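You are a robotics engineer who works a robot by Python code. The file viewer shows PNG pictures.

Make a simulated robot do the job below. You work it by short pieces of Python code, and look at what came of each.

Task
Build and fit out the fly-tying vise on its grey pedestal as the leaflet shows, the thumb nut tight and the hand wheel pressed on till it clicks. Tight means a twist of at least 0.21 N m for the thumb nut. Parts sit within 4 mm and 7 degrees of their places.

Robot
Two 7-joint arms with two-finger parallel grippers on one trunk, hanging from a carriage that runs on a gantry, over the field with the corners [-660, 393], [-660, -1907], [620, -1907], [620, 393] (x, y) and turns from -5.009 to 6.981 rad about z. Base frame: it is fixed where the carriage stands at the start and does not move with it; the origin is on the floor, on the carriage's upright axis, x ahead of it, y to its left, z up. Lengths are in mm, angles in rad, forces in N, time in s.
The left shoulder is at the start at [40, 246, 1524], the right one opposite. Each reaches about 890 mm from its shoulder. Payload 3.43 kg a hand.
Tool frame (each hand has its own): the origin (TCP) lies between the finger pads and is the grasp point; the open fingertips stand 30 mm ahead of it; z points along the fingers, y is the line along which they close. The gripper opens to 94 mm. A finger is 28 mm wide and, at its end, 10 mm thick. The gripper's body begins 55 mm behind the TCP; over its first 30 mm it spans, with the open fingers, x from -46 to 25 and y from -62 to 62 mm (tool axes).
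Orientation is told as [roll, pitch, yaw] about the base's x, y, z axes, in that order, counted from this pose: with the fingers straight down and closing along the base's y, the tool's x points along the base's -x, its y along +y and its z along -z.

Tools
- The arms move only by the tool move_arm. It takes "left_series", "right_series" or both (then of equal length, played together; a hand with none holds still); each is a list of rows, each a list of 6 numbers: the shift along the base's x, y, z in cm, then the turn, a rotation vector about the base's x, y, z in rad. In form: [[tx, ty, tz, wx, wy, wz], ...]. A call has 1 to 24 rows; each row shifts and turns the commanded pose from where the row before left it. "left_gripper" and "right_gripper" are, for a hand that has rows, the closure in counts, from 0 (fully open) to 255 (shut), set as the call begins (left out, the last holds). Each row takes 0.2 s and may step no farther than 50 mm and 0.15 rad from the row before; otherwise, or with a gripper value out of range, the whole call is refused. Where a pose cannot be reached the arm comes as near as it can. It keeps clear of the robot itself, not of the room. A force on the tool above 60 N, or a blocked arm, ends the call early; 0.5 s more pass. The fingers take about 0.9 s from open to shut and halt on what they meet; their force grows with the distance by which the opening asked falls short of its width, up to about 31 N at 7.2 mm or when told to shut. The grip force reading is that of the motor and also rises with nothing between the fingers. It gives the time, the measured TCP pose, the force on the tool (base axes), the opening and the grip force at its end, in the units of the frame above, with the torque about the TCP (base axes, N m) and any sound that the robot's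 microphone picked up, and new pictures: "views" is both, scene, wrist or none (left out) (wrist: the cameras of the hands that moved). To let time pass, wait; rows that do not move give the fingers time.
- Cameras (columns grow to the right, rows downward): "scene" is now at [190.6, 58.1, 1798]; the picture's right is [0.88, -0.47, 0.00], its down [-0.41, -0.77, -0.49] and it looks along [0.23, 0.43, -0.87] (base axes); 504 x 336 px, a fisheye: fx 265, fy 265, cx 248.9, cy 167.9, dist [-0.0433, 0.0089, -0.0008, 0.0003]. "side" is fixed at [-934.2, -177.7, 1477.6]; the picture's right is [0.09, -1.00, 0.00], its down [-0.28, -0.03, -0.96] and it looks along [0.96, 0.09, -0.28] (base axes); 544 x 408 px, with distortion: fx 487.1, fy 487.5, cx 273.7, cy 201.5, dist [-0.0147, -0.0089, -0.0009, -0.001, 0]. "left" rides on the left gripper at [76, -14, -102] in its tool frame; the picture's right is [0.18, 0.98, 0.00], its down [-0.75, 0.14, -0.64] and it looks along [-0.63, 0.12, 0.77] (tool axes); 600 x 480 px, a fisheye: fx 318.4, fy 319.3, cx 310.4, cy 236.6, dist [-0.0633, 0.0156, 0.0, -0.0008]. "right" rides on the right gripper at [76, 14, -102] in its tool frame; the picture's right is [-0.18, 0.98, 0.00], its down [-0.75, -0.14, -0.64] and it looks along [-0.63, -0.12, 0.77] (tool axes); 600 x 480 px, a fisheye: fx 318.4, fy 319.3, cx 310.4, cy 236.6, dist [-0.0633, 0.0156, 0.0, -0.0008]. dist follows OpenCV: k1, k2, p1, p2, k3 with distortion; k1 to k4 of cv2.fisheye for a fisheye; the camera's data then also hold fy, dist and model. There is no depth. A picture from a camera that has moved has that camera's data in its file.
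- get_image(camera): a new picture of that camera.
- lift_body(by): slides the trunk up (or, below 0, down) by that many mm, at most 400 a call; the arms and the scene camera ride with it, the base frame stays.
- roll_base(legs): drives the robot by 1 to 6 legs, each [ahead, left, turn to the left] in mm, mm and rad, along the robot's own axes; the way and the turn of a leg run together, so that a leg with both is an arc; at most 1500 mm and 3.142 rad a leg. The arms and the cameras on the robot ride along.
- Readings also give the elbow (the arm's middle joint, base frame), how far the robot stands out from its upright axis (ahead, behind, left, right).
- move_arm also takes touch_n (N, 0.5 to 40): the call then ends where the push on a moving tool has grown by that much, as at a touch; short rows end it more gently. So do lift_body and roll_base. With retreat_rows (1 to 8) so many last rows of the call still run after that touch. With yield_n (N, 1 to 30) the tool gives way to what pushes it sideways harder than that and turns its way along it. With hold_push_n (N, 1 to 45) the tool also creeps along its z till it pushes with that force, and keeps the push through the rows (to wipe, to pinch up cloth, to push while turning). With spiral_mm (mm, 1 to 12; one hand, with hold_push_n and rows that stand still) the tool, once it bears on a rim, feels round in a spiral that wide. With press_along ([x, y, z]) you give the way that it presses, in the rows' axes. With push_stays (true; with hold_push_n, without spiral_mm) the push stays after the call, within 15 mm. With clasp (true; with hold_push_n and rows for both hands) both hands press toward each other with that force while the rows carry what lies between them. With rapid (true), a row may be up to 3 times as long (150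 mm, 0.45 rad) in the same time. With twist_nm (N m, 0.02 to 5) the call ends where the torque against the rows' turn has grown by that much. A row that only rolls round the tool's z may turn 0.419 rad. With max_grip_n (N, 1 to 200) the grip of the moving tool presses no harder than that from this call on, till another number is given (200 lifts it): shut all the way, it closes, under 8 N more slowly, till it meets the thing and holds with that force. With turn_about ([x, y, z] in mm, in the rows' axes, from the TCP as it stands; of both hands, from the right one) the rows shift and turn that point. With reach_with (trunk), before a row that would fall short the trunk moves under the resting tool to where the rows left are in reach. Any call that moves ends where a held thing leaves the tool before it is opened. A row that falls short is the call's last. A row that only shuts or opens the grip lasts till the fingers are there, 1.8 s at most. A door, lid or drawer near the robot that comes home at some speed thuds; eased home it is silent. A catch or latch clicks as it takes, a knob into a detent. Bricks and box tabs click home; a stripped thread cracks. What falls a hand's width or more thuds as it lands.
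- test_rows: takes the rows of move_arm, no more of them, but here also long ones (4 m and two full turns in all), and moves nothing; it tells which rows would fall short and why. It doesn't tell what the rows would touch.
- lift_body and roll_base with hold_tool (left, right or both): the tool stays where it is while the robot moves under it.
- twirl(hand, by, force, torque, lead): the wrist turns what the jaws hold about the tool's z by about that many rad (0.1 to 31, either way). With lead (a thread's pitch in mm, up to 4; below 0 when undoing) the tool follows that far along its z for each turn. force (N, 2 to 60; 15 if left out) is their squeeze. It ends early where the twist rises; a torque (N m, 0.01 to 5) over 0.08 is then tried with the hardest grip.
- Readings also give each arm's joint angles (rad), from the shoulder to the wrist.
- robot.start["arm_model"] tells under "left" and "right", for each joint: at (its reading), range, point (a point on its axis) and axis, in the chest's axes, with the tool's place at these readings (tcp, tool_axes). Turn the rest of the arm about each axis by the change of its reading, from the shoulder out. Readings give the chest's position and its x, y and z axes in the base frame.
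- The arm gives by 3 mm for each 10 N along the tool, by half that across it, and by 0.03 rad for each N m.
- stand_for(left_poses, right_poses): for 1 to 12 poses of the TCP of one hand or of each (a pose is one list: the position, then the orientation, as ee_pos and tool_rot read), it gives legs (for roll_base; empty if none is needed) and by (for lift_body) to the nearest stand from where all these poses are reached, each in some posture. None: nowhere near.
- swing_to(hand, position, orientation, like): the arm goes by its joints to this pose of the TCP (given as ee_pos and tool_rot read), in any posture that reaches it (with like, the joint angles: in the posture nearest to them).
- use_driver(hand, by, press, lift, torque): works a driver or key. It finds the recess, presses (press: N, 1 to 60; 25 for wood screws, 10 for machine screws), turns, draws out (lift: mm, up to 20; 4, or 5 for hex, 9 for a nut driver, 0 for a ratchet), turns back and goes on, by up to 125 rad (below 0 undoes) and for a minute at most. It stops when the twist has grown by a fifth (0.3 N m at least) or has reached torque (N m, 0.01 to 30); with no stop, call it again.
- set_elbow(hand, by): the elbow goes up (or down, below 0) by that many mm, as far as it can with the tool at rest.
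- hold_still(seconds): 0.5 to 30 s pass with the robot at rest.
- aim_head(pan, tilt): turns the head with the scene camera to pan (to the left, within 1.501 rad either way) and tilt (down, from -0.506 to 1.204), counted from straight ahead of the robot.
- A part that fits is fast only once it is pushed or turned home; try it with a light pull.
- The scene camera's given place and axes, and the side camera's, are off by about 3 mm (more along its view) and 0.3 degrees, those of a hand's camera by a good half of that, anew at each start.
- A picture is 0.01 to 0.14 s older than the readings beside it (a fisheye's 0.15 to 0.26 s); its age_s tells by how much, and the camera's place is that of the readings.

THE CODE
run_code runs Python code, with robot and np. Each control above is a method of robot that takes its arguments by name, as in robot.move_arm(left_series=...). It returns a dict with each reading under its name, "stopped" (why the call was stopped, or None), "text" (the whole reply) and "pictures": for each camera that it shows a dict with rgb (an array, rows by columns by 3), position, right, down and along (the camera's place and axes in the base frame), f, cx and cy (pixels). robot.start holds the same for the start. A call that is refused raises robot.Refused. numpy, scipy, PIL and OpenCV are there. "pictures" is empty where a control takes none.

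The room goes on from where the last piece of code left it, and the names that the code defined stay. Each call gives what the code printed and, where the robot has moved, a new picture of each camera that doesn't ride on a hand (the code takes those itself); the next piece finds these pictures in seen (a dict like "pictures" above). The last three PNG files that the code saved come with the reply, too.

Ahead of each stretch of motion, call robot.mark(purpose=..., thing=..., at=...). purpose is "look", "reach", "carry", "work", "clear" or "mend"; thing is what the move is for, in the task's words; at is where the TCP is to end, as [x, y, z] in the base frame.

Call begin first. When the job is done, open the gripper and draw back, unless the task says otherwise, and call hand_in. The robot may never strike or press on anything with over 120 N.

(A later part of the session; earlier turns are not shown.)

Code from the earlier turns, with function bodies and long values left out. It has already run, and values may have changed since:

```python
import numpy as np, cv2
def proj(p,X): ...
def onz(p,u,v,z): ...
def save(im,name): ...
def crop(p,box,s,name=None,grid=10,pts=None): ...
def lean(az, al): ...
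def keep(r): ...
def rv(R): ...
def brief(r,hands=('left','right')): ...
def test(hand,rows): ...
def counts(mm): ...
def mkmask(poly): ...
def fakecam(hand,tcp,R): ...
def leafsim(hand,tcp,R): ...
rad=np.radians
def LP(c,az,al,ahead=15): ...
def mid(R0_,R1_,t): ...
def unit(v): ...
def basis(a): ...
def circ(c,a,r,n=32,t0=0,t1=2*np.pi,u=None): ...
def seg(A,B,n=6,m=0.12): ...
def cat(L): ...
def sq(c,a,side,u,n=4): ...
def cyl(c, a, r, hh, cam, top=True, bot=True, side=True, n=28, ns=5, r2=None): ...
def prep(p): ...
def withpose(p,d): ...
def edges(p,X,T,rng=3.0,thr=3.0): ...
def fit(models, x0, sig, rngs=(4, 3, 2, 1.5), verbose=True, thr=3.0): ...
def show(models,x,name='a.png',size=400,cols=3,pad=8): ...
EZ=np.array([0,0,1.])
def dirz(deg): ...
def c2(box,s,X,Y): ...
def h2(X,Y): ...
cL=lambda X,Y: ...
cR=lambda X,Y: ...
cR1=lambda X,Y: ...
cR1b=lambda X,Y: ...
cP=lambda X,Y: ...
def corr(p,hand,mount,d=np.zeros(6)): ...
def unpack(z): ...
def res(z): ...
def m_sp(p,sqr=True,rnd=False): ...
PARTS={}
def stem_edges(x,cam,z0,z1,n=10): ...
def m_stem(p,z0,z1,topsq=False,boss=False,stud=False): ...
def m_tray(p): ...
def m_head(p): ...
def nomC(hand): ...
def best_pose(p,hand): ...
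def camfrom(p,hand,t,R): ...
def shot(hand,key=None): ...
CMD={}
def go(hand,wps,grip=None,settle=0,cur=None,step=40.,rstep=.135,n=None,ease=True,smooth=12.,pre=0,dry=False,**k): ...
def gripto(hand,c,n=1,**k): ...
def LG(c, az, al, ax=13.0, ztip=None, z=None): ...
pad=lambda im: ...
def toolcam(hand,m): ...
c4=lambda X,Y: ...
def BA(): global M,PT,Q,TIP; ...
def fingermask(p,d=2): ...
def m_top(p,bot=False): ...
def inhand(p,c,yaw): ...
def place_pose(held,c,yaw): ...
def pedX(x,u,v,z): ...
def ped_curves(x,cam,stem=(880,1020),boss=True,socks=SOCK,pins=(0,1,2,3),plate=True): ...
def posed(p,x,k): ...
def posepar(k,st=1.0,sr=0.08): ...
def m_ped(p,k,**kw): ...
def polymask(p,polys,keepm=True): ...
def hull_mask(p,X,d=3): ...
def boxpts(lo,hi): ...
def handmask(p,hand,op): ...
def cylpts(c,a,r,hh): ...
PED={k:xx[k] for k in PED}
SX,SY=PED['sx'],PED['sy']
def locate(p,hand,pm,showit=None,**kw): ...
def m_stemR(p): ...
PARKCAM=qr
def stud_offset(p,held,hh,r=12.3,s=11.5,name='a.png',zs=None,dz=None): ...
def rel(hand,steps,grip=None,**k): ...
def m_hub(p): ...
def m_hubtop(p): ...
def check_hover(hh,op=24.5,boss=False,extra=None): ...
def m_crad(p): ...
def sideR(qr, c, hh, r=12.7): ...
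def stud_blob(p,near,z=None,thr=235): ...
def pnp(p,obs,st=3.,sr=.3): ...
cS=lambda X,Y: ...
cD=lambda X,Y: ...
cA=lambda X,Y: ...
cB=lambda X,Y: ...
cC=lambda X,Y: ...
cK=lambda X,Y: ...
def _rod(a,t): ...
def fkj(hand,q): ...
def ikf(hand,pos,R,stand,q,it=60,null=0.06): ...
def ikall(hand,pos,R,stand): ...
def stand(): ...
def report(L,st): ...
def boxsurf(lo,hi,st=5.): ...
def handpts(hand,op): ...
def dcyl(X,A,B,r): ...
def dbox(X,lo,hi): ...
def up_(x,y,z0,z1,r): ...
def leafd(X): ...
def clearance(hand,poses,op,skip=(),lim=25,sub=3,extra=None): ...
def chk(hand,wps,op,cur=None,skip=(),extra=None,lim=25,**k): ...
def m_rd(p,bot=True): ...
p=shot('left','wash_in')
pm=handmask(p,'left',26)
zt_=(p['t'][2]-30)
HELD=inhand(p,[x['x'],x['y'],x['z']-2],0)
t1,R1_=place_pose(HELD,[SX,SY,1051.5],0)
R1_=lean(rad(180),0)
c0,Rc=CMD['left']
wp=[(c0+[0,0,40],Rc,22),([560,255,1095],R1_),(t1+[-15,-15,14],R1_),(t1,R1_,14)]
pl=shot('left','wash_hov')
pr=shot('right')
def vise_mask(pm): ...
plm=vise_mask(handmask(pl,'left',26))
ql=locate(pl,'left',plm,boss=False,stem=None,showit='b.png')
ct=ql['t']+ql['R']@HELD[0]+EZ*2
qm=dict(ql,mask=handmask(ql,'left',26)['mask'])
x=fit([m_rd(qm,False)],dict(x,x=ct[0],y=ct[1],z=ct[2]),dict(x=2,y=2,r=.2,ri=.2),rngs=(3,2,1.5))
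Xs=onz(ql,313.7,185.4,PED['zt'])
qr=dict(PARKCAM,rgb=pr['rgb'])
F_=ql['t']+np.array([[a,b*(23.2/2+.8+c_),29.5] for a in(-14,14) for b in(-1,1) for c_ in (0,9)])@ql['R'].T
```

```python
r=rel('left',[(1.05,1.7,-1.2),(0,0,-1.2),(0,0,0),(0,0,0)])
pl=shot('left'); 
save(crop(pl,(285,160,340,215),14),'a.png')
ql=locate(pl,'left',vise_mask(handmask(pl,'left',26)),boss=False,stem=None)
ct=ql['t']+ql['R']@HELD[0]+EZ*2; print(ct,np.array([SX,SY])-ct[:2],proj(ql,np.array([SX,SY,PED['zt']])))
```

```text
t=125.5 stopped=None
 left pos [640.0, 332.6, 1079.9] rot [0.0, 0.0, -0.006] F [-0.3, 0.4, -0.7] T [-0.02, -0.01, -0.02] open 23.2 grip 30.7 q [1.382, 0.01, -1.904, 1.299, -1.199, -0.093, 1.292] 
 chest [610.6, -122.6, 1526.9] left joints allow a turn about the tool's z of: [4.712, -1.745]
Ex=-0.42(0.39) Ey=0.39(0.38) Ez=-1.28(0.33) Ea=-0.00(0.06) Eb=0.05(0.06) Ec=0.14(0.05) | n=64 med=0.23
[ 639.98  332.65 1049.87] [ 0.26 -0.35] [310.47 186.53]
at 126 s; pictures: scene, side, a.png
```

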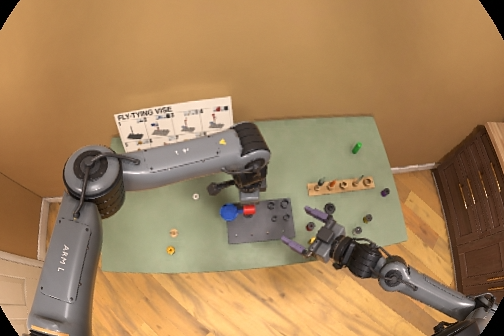

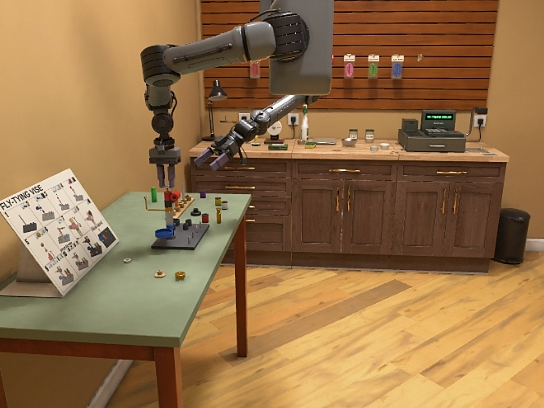

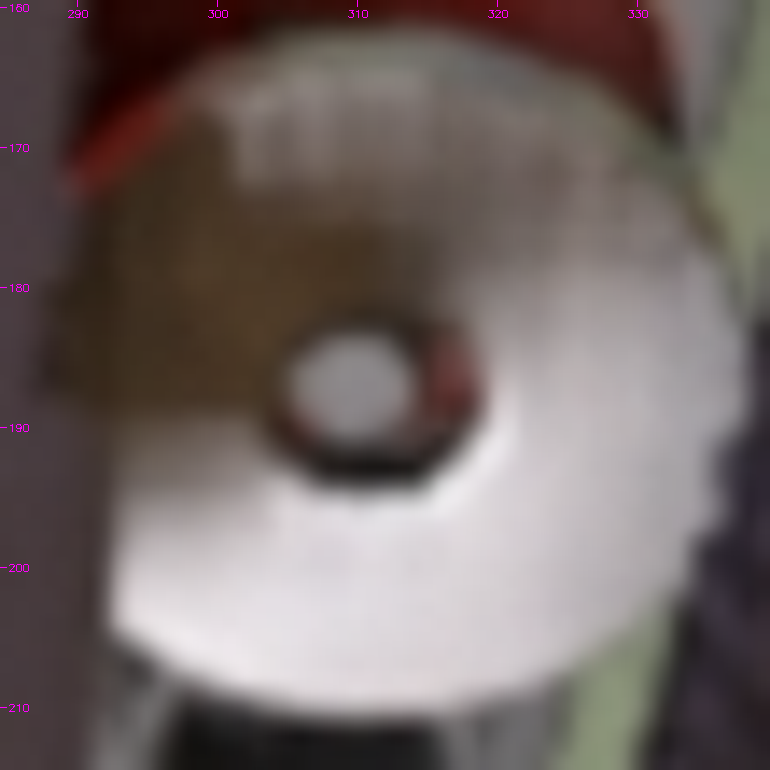

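```python
r=rel('left',[(.35,-.5,-1),(0,0,-2),(0,0,-3),(0,0,-4),(0,0,-3),(0,0,-2),(0,0,-1.5),(0,0,-1.5),(0,0,-1.5)],touch_n=3)
pl=shot('left'); pr=shot('right')
save(np.hstack([crop(pl,(270,140,360,230),8),crop(pr,(290,80,380,170),8)]),'a.png')
```

```text
t=128.0 stopped=stopped in row 9 (left hand): the force on the tool changed by as much as was asked; the commanded pose now lies on the row's line, as far along as the tool got
 left pos [640.7, 332.2, 1062.4] rot [0.0, 0.0, -0.006] F [0.0, 0.2, 0.9] T [-0.01, 0.01, 0.01] open 23.2 grip 31.0 q [1.351, -0.003, -1.922, 1.257, -1.173, -0.103, 1.269] 
 chest [610.6, -122.6, 1526.9] left joints allow a turn about the tool's z of: [4.712, -1.92] stopped in row 9 (left hand): the force on the tool changed by as much as was asked; the commanded pose now lies on the row's line, as far along as the tool got
at 128 s; pictures: scene, side, a.png
```

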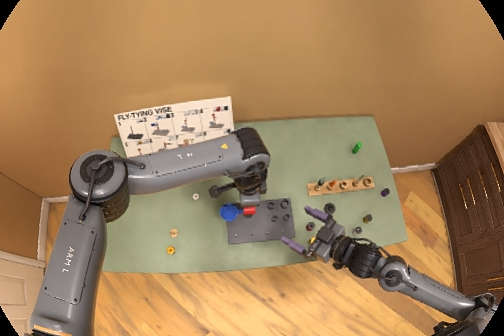

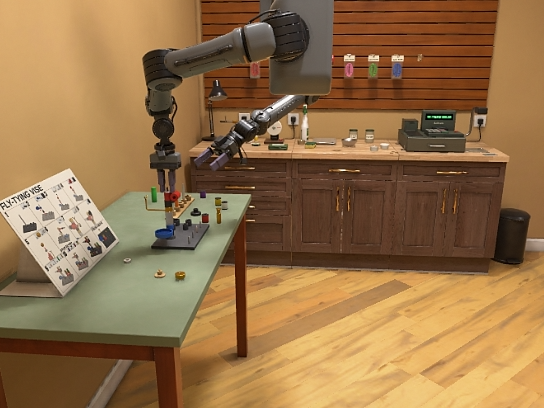

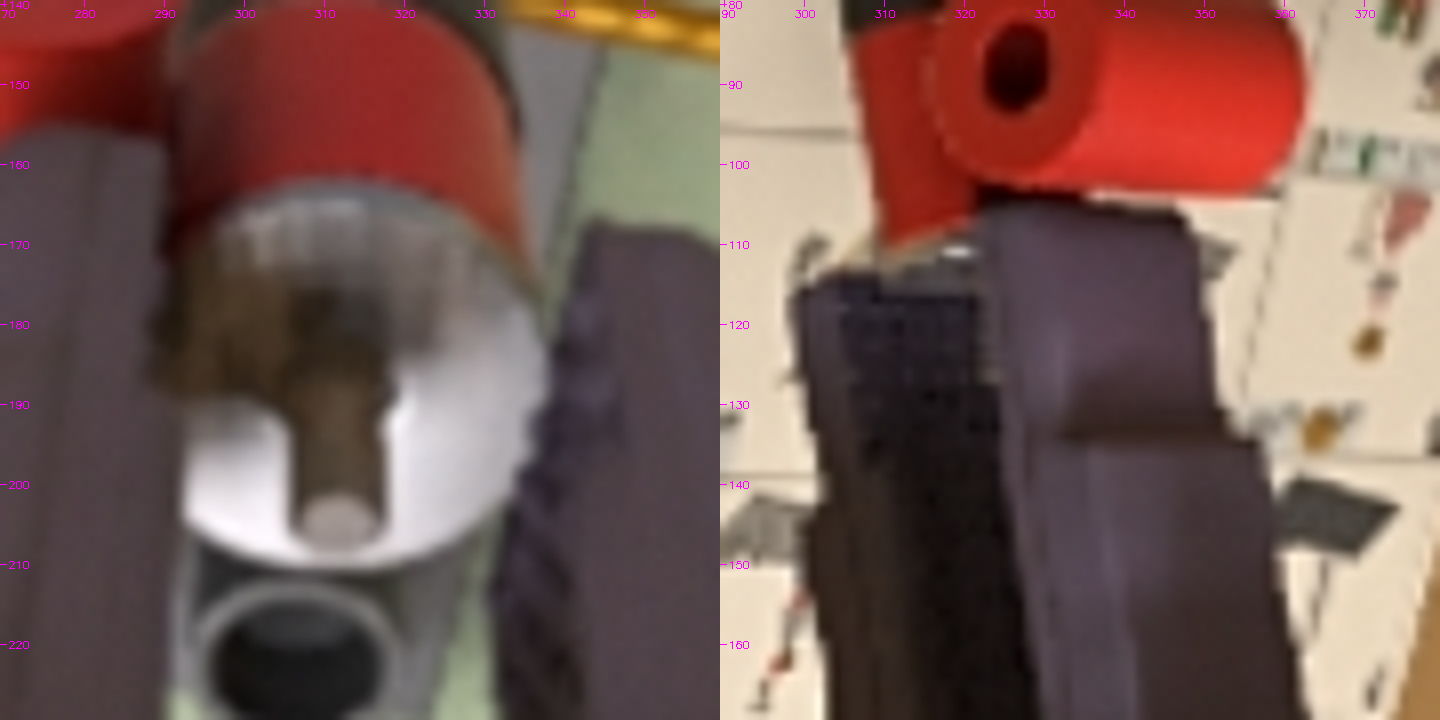

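```python
c0,Rc=CMD['left']; xn=PARTS['nut']; Rg=lean(rad(180),0)
g=np.array([xn['x'],xn['y'],879.4+4]); pre=g+[2,0,26]
wp=[(c0+[0,0,32],Rg,20),([560,290,1085],Rg),([365,222,960],Rg),(pre,Rg,25)]
go('left',wp,dry=True); chk('left',wp,44)
robot.mark(purpose='clear',thing='steel washer',at=(c0+[0,0,32]).tolist())
gripto('left',counts(44),1,quiet=True)
robot.mark(purpose='reach',thing='thumb nut',at=g.tolist())
go('left',wp,settle=2)
p=shot('left','nut_pre'); pm=handmask(p,'left',44)
x=fit([m_rd(pm)],xn,dict(x=2,y=2,z=.3,r=.4,ri=.5,h=1.5),rngs=(5,3,2,1.5))
show([m_rd(pm)],x,'a.png',size=700,pad=15)
pr=shot('right','wash_on'); crop(pr,(290,70,380,150),10,'b.png')
```

```text
left 14 rows: every row is in reach
clearance {'stem': (16.1, 'finger', 2.7), 'head': (1.9, 'finger', 0.0), 'stand': (21.5, 'finger', 14.0), 'nut': (15.8, 'finger', 14.0)}
t=132.1 stopped=None
 left pos [349.8, 217.9, 908.8] rot [0.0, -0.002, 0.003] F [0.0, 0.1, -0.4] T [-0.03, 0.0, -0.02] open 44.3 grip 0.1 q [1.115, 0.7, -2.168, 1.602, -0.675, -0.368, 0.836] 
 chest [610.6, -122.6, 1527.4] left joints allow a turn about the tool's z of: [4.014, -2.443]
 read-cmd [-0.1   1.16 -0.6 ] [ 0.   -0.11  0.17]
x=348.33(0.17) y=216.32(0.06) z=864.82(0.30) r=14.08(0.06) h=11.16(0.48) ri=3.88(0.07) | n=64 med=0.25
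at 132 s; pictures: scene, side, a.png, b.png
```

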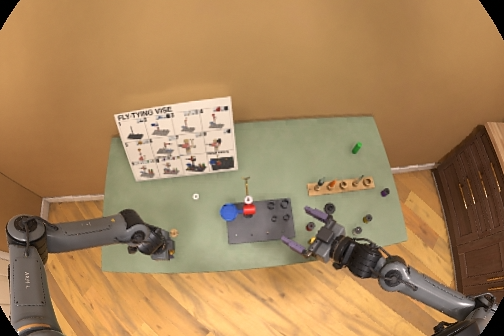

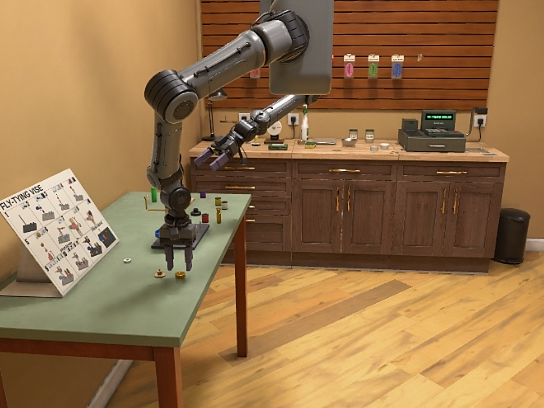

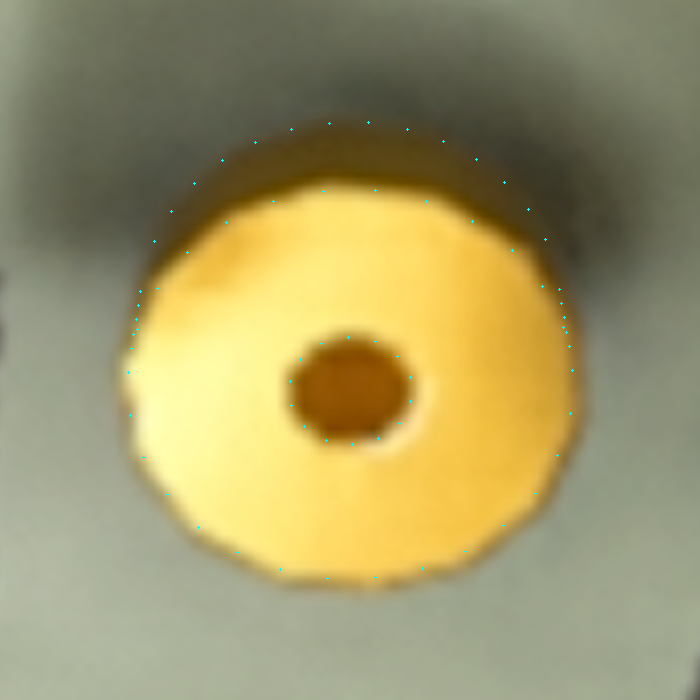

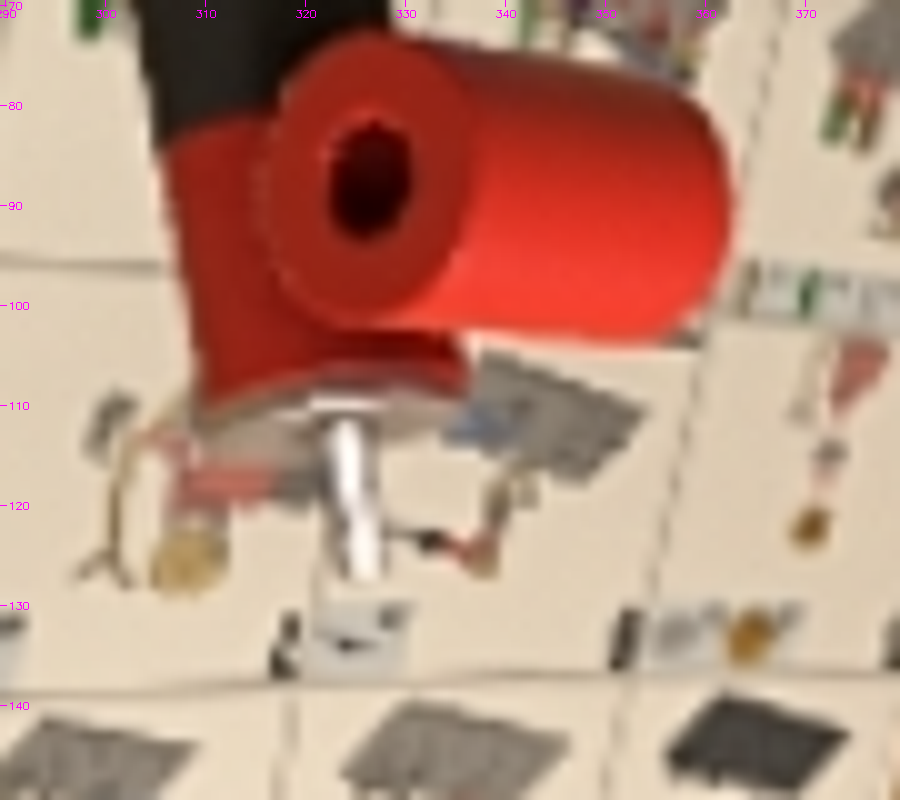

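```python
g=np.array([x['x'],x['y'],879.4+4.5])
off=CMD['left'][0]-p['t']; print(off)
go('left',[(g+off,Rg)],step=10)
r=gripto('left',255,2)
p=shot('left','nut_in'); pm=handmask(p,'left',29)
x=fit([m_rd(pm)],x,dict(x=2,y=2,r=.3,ri=.3),rngs=(4,2,1.5))
show([m_rd(pm)],x,'a.png',size=600,pad=20); XN=x
HELD=inhand(p,[x['x'],x['y'],x['z']-15.8],0); print(HELD[0],p['t'])
```

```text
[-0.22 -0.15  0.58]
t=133.4 stopped=None
 left pos [347.2, 216.9, 884.0] rot [-0.002, 0.0, 0.003] F [-0.5, 0.7, -0.3] T [-0.03, 0.02, -0.02] open 44.3 grip 0.0 q [1.061, 0.663, -2.168, 1.511, -0.63, -0.346, 0.801] 
 chest [610.6, -122.6, 1527.4] left joints allow a turn about the tool's z of: [4.014, -5.236]
 read-cmd [-0.9   0.72 -0.48] [-0.11 -0.    0.17]
t=134.3 stopped=None
 left pos [347.2, 216.9, 884.0] rot [-0.002, 0.0, 0.003] F [0.1, 0.1, -0.3] T [-0.03, -0.01, -0.03] open 28.8 grip 31.0 q [1.061, 0.663, -2.166, 1.511, -0.63, -0.346, 0.801] 
 chest [610.6, -122.6, 1527.4] left joints allow a turn about the tool's z of: [4.014, -5.236]
x=348.98(0.06) y=215.93(0.07) r=14.32(0.06) ri=3.97(0.06) | n=43 med=0.21
[-0.8  -0.19 35.13] [348.18 216.18 884.14]
at 134 s; pictures: scene, side, a.png
```

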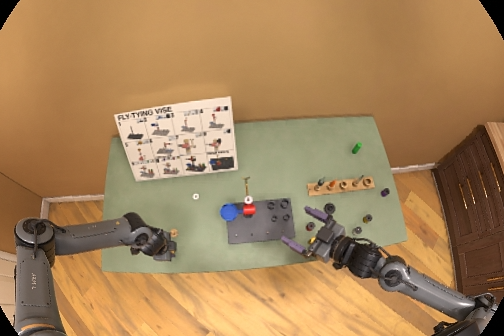

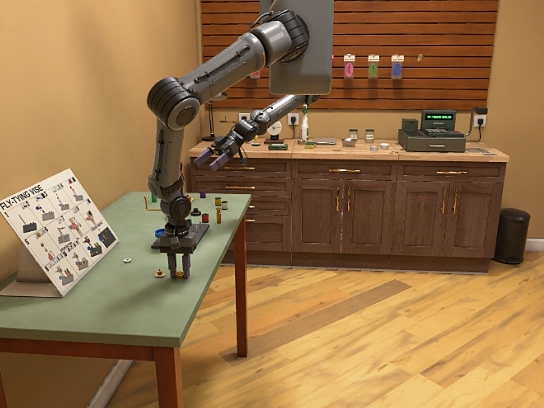

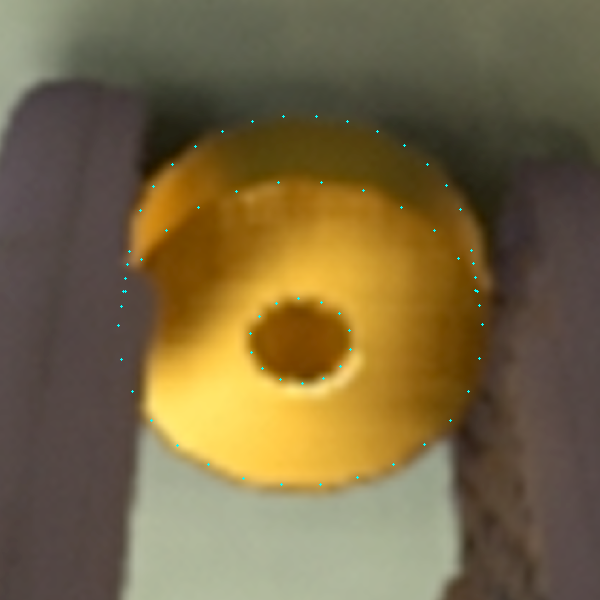

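```python
CMD['left']=(p['t'],p['R'])
t1,R1_=place_pose(HELD,[SX+1.,SY+1.,1052],0)
c0,Rc=CMD['left']
wp=[(c0+[0,0,40],Rc,25),([540,290,1100],R1_),(t1+[-18,-8,12],R1_),(t1,R1_,14)]
go('left',wp,dry=True); chk('left',wp,29)
robot.mark(purpose='carry',thing='thumb nut',at=[SX,SY,1083])
go('left',wp,settle=2)
def nutcheck():
    pl=shot('left'); pr=shot('right')
    ct=pl['t']+pl['R']@HELD[0]+EZ*15.8
    ql=locate(pl,'left',hull_mask(vise_mask(handmask(pl,'left',29)),cylpts(ct,EZ,15,16)),boss=False,stem=None)
    c=ql['t']+ql['R']@HELD[0]; print('nut bottom',c,'need',np.array([SX,SY])-c[:2],'tilt',np.degrees(rv(ql['R']@lean(rad(180),0).T)))
    qr=dict(PARKCAM,rgb=pr['rgb'])
    Xl=np.vstack([circ(c+EZ*15.8,EZ,14.2,30)[0],circ([SX,SY,1033.2],EZ,12.8,30)[0]]); Xr=np.vstack([circ(c+EZ*15.8,EZ,14.2,30)[0],circ(c+EZ*4.5,EZ,14.2,30)[0],circ([SX,SY,1033.2],EZ,12.8,30)[0],circ([SX,SY,PED['zt']],EZ,2.4,8)[0]])
    save(np.hstack([crop(ql,(270,135,360,225),8,pts=proj(ql,Xl)),crop(qr,(285,80,375,170),8,pts=proj(qr,Xr))]),'a.png'); return ql,c
ql,c=nutcheck()
```

```text
left 14 rows: every row is in reach
clearance {'table': (5.3, 'finger', 0.0), 'nut': (-1.6, 'finger', 0.0), 'stand': (24.4, 'finger', 0.3), 'stem': (14.1, 'finger', 14.0)}
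t=137.6 stopped=None
 left pos [641.2, 333.8, 1087.3] rot [-0.002, 0.0, 0.003] F [-0.3, -0.2, -0.8] T [0.02, -0.04, -0.01] open 28.8 grip 30.9 q [1.374, 0.017, -1.868, 1.297, -1.229, -0.11, 1.288] 
 chest [611.4, -122.1, 1527.4] left joints allow a turn about the tool's z of: [4.712, -1.745]
 read-cmd [0.77 0.26 0.18] [-0.02  0.    0.01]
Ex=-0.70(0.41) Ey=0.09(0.39) Ez=-1.62(0.39) Ea=0.01(0.06) Eb=0.08(0.06) Ec=0.06(0.06) | n=46 med=0.25
nut bottom [ 641.34  333.77 1050.36] need [-1.11 -1.47] tilt [-0.13  0.03  0.24]
at 138 s; pictures: scene, side, a.png
```

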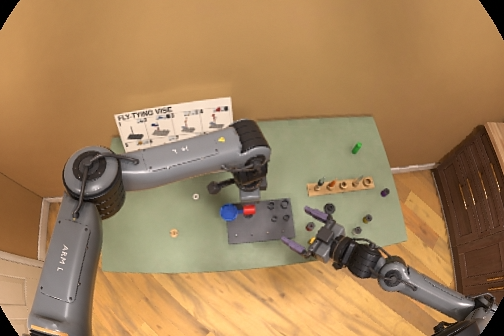

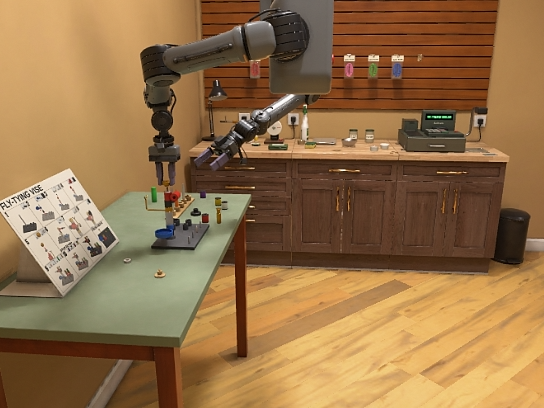

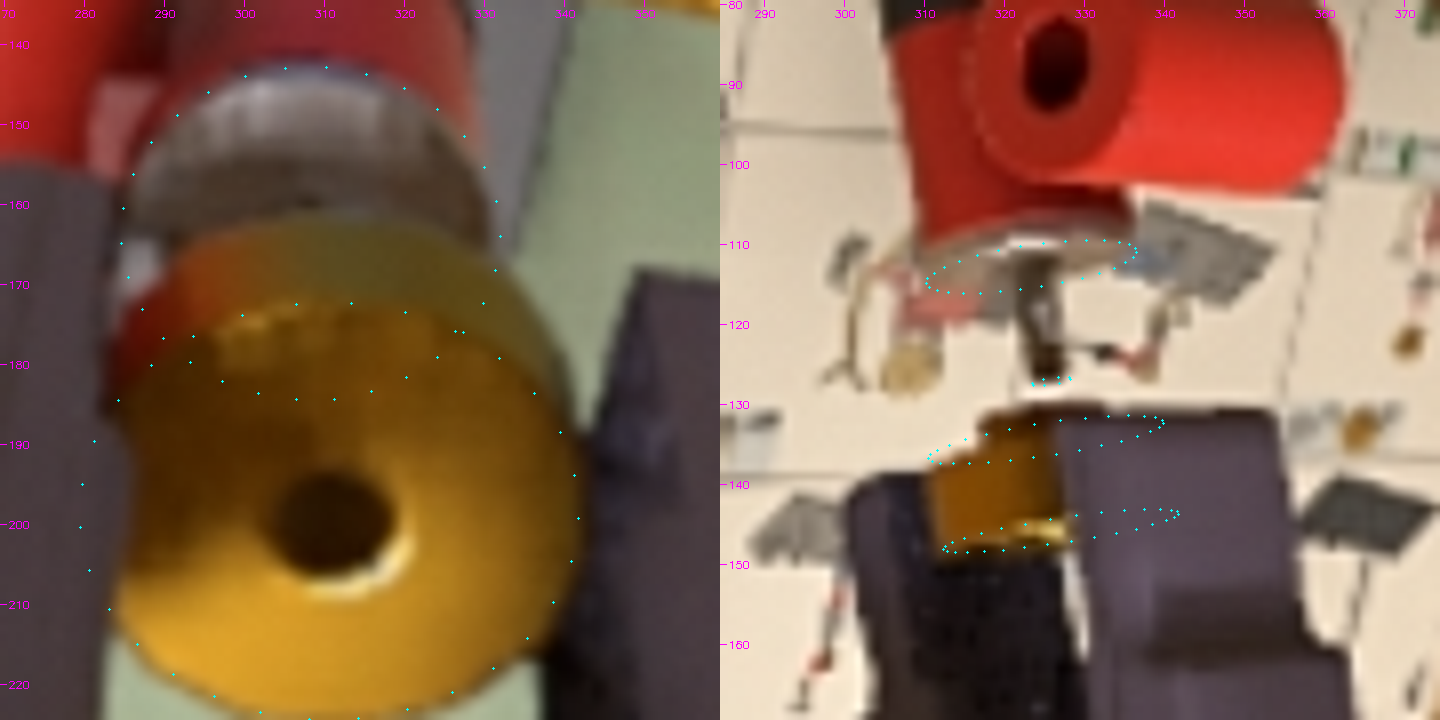

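```python
r=rel('left',[(-.9,-1.45,-.8),(0,0,-1.5),(0,0,-1.5),(0,0,-1.5),(0,0,-2),(0,0,-2),(0,0,-2),(0,0,-2),(0,0,-2),(0,0,-2),(0,0,-2)],touch_n=3)
keep(robot.hold_still(seconds=0.5))
ql,c=nutcheck()
```

```text
t=140.1 stopped=stopped in row 10 (left hand): the force on the tool changed by as much as was asked; the commanded pose now lies on the row's line, as far along as the tool got
 left pos [639.5, 332.9, 1073.0] rot [-0.002, 0.0, 0.003] F [0.4, 0.0, 0.4] T [-0.01, 0.02, 0.0] open 28.8 grip 31.0 q [1.367, 0.009, -1.902, 1.286, -1.196, -0.103, 1.288] 
 chest [611.7, -122.2, 1526.2] left joints allow a turn about the tool's z of: [4.712, -1.92] stopped in row 10 (left hand): the force on the tool changed by as much as was asked; the commanded pose now lies on the row's line, as far along as the tool got
Ex=0.20(0.40) Ey=0.05(0.38) Ez=-0.98(0.35) Ea=0.01(0.06) Eb=0.02(0.06) Ec=0.06(0.06) | n=48 med=0.18
nut bottom [ 640.76  331.98 1036.39] need [-0.52  0.32] tilt [-0.1  -0.04  0.24]
at 141 s; pictures: scene, side, a.png
```

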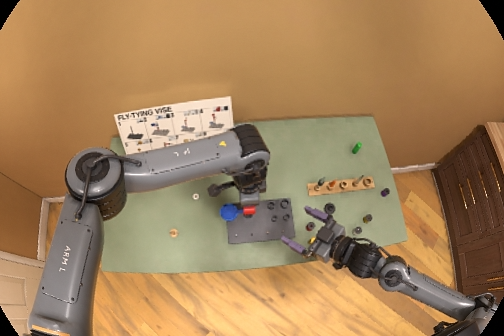

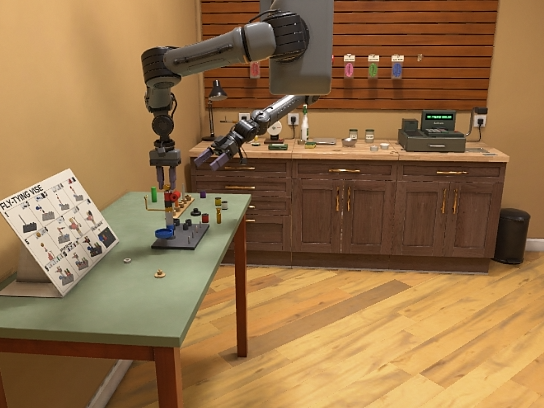

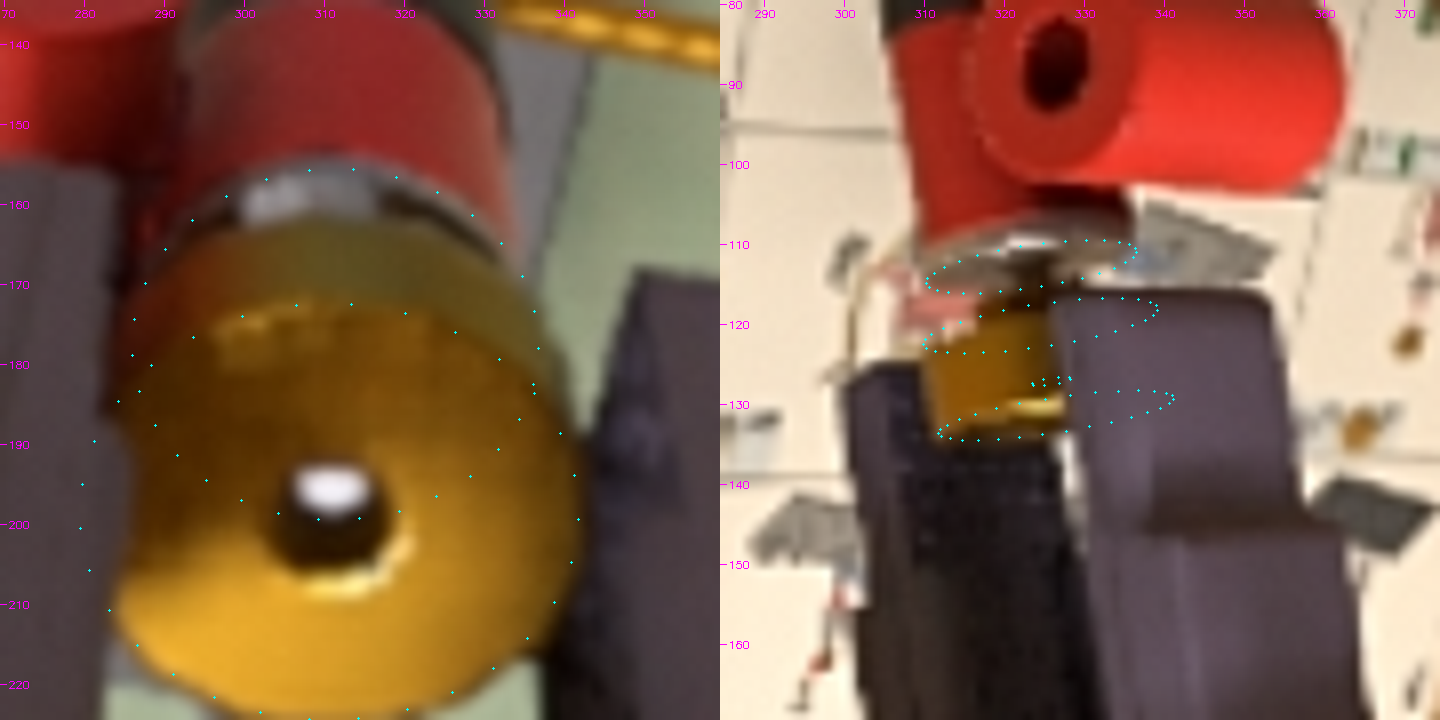

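```python
robot.mark(purpose='work',thing='thumb nut',at=[SX,SY,1069])
r=keep(robot.twirl(hand='left',by=31,force=15,torque=0.28,lead=1.0)); brief(r,('left',))
pl=shot('left'); pr=shot('right')
save(np.hstack([crop(pl,(255,125,375,245),6),crop(pr,(270,60,390,180),6)]),'a.png')
```

```text
t=201.6 stopped=None
 left pos [639.0, 332.3, 1070.2] rot [-0.009, 0.012, 1.913] F [-0.5, 0.5, 0.2] T [-0.02, 0.01, -0.02] open 45.2 grip 0.1 q [1.583, -0.106, -2.272, 1.361, -0.869, 0.154, -2.857] 
 chest [610.7, -121.7, 1528.0] fingers rolled: 20.071 strokes: 7
at 202 s; pictures: scene, side, a.png
```

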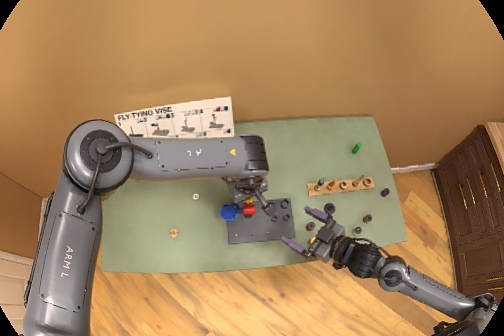

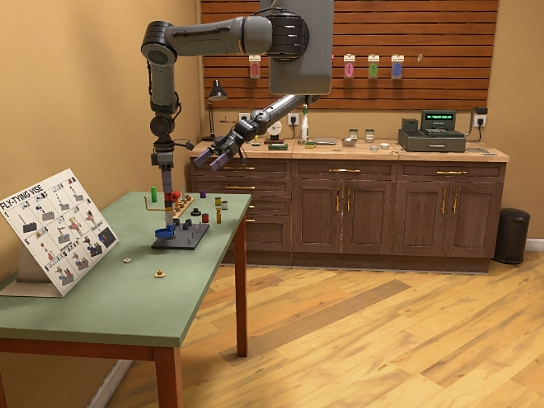

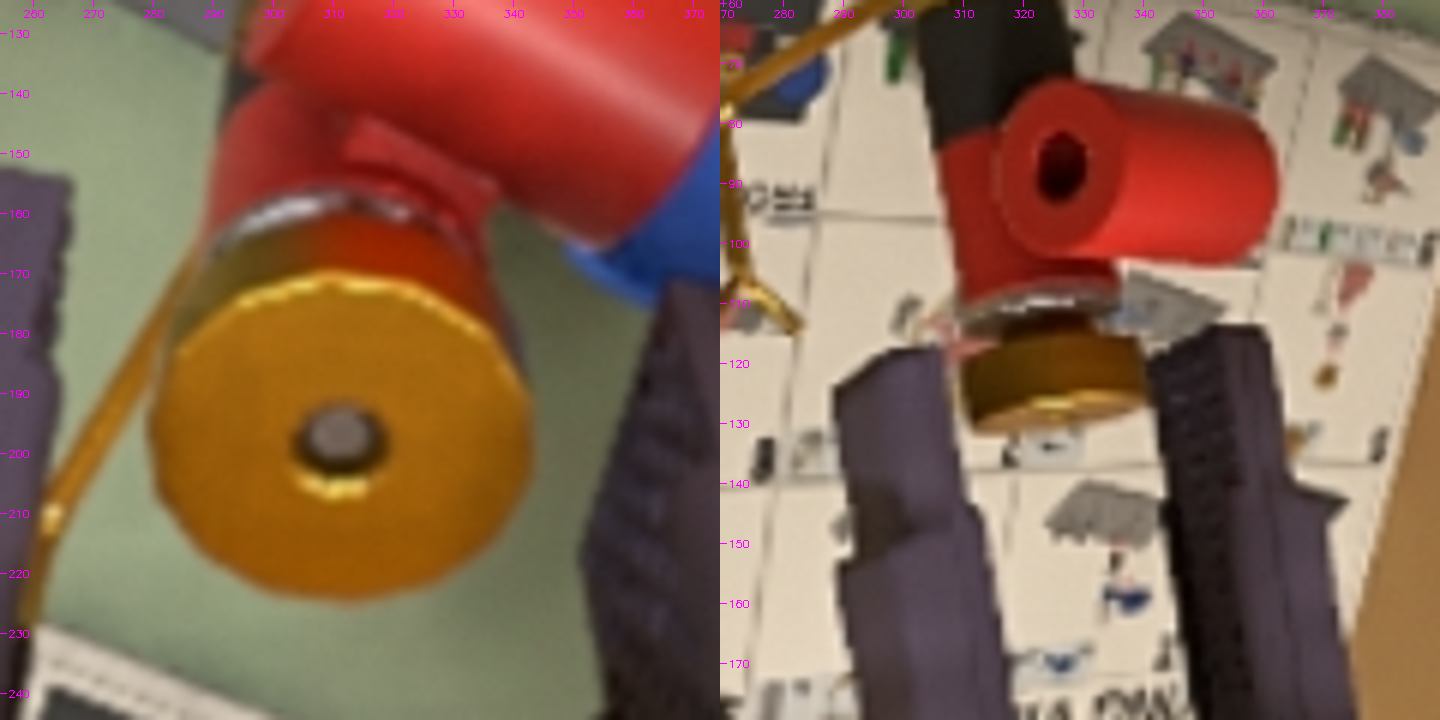

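```python
print(r['text']); print(r['stopped'])
```

```text
clock: 201.6
left_ee_pos: [639.0, 332.3, 1070.2]
left_tool_rot: [-0.009, 0.012, 1.913]
left_wrist_force: [-0.5, 0.5, 0.2]
left_mean force: [-0.08, -0.01, 0.15]
left_wrist_torque: [-0.02, 0.01, -0.02]
left_opening: 45.2
left_grip_force: 0.1
left_joint angles: [1.583, -0.106, -2.272, 1.361, -0.869, 0.154, -2.857]
left_elbow: [422.2, 252.8, 1512.8]
right_ee_pos: [773.9, 212.5, 1114.1]
right_tool_rot: [-0.008, -1.054, 2.366]
right_wrist_force: [0.9, -0.6, -0.7]
right_mean force: [-0.15, -0.09, 0.1]
right_wrist_torque: [0.0, 0.01, 0.0]
right_opening: 94.1
right_grip_force: 0.0
right_joint angles: [-0.419, 1.021, -0.517, 2.225, -0.051, -0.222, 0.555]
right_elbow: [1139.8, -132.7, 1341.1]
trunk travel left (down, up): [-679.0, 102.0]
robot x, y, heading: [612.2, -119.8, 1.578]
stands out: [503.0, 94.0, 310.0, 611.0]
chest position: [610.7, -121.7, 1528.0]
chest axes: [[-0.005, 1.0, 0.0], [-1.0, -0.005, 0.0], [0.0, 0.0, 1.0]]
head pan, tilt: [-0.099, 1.148]
fingers rolled: 20.071
strokes: 7
None
at 202 s; pictures: none, as the robot has not moved
```

```python
r=keep(robot.twirl(hand='left',by=12,force=15,torque=0.28,lead=1.0)); brief(r,('left',)); print(r['text'][-300:])
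pl=shot('left'); pr=shot('right')
save(np.hstack([crop(pl,(255,125,375,245),6),crop(pr,(270,60,390,180),6)]),'a.png')
```

```text
t=254.0 stopped=None
 left pos [642.3, 332.3, 1068.7] rot [0.006, 0.022, 2.491] F [1.0, 0.3, -0.6] T [-0.01, 0.01, -0.03] open 45.6 grip 0.0 q [1.445, -0.033, -2.061, 1.297, -1.061, 0.024, -2.435] 
 chest [610.7, -121.7, 1528.0] fingers rolled: 12.008 strokes: 5
travel left (down, up): [-680.0, 101.0]
robot x, y, heading: [612.2, -119.8, 1.578]
stands out: [509.0, 94.0, 313.0, 611.0]
chest position: [610.7, -121.7, 1528.0]
chest axes: [[-0.005, 1.0, 0.0], [-1.0, -0.005, 0.0], [0.0, 0.0, 1.0]]
head pan, tilt: [-0.099, 1.148]
fingers rolled: 12.008
strokes: 5
at 254 s; pictures: scene, side, a.png
```

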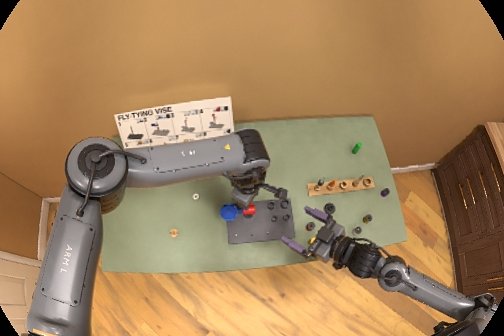

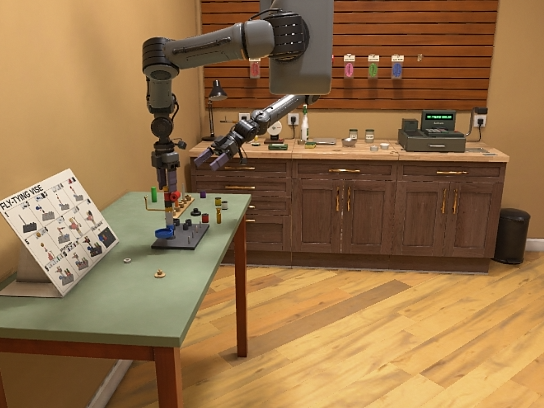

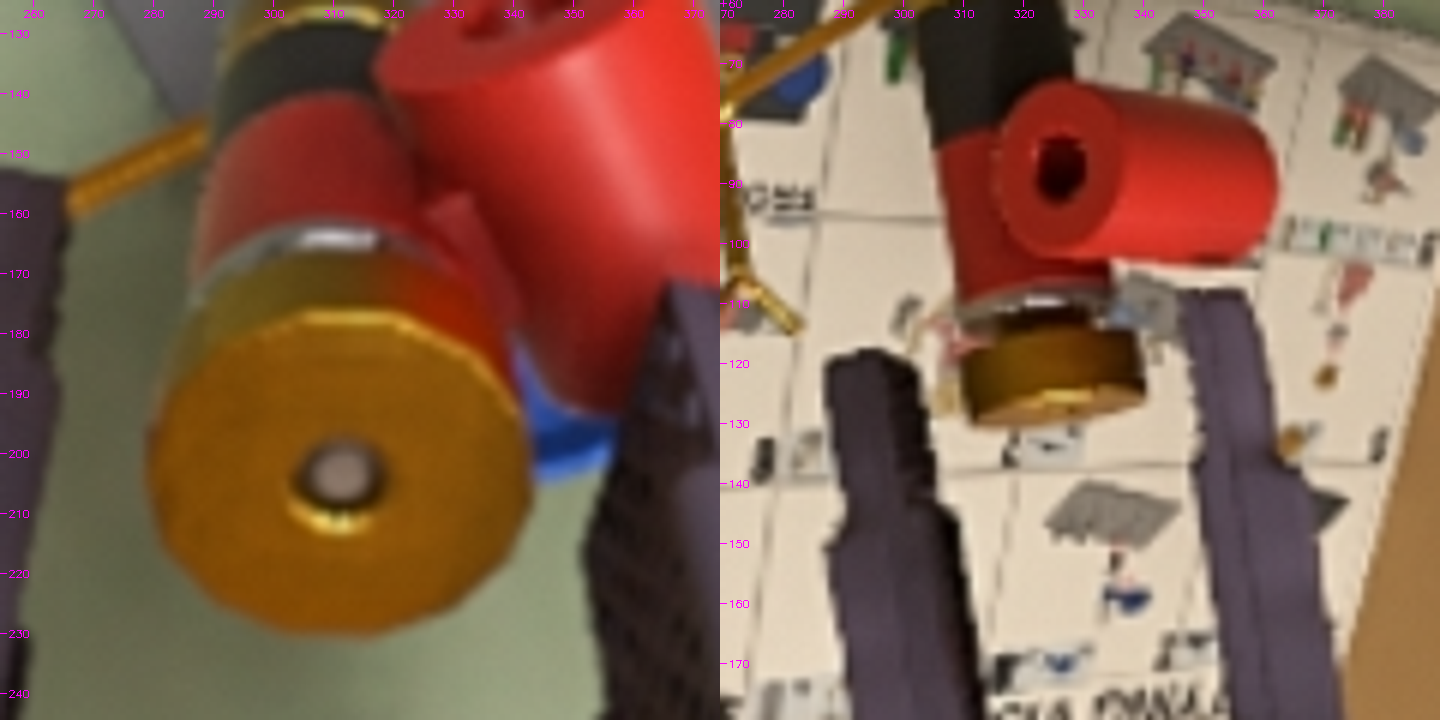

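```python
plm=vise_mask(handmask(pl,'left',46))
ql=locate(pl,'left',plm,boss=False,stem=None,showit='b.png')
qm=dict(ql,mask=handmask(ql,'left',46)['mask'])
m=lambda x:(qm,*circ([x['x'],x['y'],x['z']],EZ,x['r'],40))
x=fit([m],dict(x=SX,y=SY,z=1048.5,r=14.3),dict(x=.3,y=.3,z=2,r=.3),rngs=(4,2,1.5))
print(ql['t'],np.degrees(rv(ql['R']@lean(np.arctan2(ql['R'][1,0],ql['R'][0,0]),0).T)),'nut top in tool',ql['R'].T@(np.array([x['x'],x['y'],x['z']])-ql['t']))
print('stud',onz(ql,311.3,203.3,PED['zt']))
show([m],x,'a.png',size=500)
```

```text
Ex=-0.21(0.32) Ey=0.40(0.33) Ez=-1.22(0.25) Ea=0.00(0.06) Eb=0.01(0.06) Ec=0.02(0.04) | n=150 med=0.18
x=640.45(0.26) y=332.56(0.13) z=1048.50(0.45) r=14.75(0.07) | n=40 med=0.14
[ 642.42  331.74 1066.38] [-0.95 -0.8  -0.  ] nut top in tool [-2.44  0.46 17.84]
stud [ 640.8   332.46 1047.8 ]
at 254 s; pictures: b.png, a.png
```

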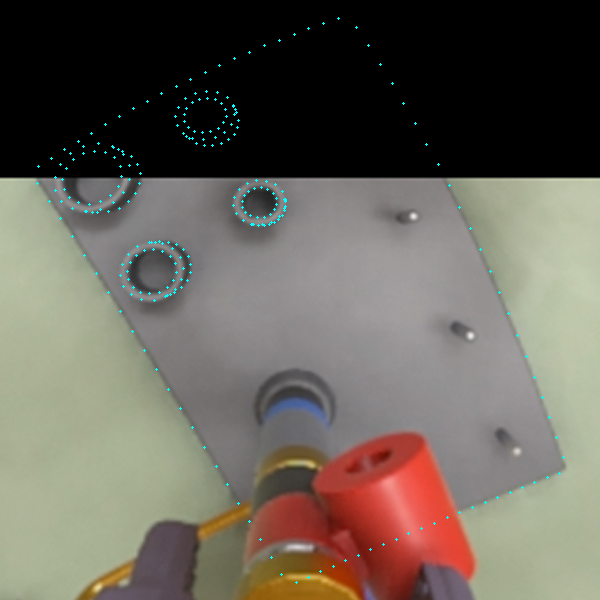

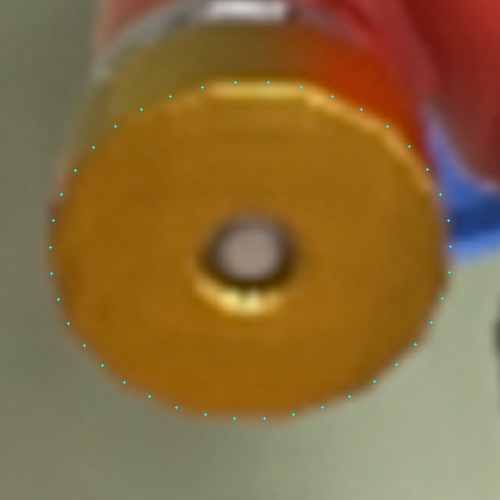

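```python
r=rel('left',[(-2.1,0.6,0.3,rad(.95),rad(.8),0)])
r=keep(robot.twirl(hand='left',by=12,force=15,torque=0.28,lead=0.8)); brief(r,('left',)); print(r['text'][-300:])
pl=shot('left'); pr=shot('right')
save(np.hstack([crop(pl,(255,125,375,245),6),crop(pr,(270,60,390,180),6)]),'a.png')
```

```text
t=254.5 stopped=None
 left pos [640.9, 331.7, 1066.6] rot [-0.002, -0.002, 2.491] F [-0.1, -0.8, -0.4] T [-0.01, 0.0, -0.01] open 45.6 grip 0.0 q [1.449, -0.04, -2.066, 1.304, -1.068, 0.003, -2.423] 
 chest [610.8, -121.7, 1528.0] left joints allow a turn about the tool's z of: [0.873, -5.585]
t=305.4 stopped=the twist at the wrist rose to the torque asked for
 left pos [641.0, 332.8, 1065.1] rot [0.001, 0.002, -2.672] F [-0.2, -0.5, -0.1] T [-0.01, 0.03, 0.01] open 46.1 grip 0.1 q [1.29, 0.019, -1.813, 1.241, -1.244, -0.188, -1.452] 
 chest [610.7, -121.7, 1528.0] fingers rolled: 8.221 strokes: 5 stopped: the twist at the wrist rose to the torque asked for
 [612.2, -119.8, 1.578]
stands out: [526.0, 94.0, 310.0, 611.0]
chest position: [610.7, -121.7, 1528.0]
chest axes: [[-0.005, 1.0, 0.0], [-1.0, -0.005, 0.0], [0.0, 0.0, 1.0]]
head pan, tilt: [-0.099, 1.148]
fingers rolled: 8.221
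strokes: 5
stopped: the twist at the wrist rose to the torque asked for
at 305 s; pictures: scene, side, a.png
```

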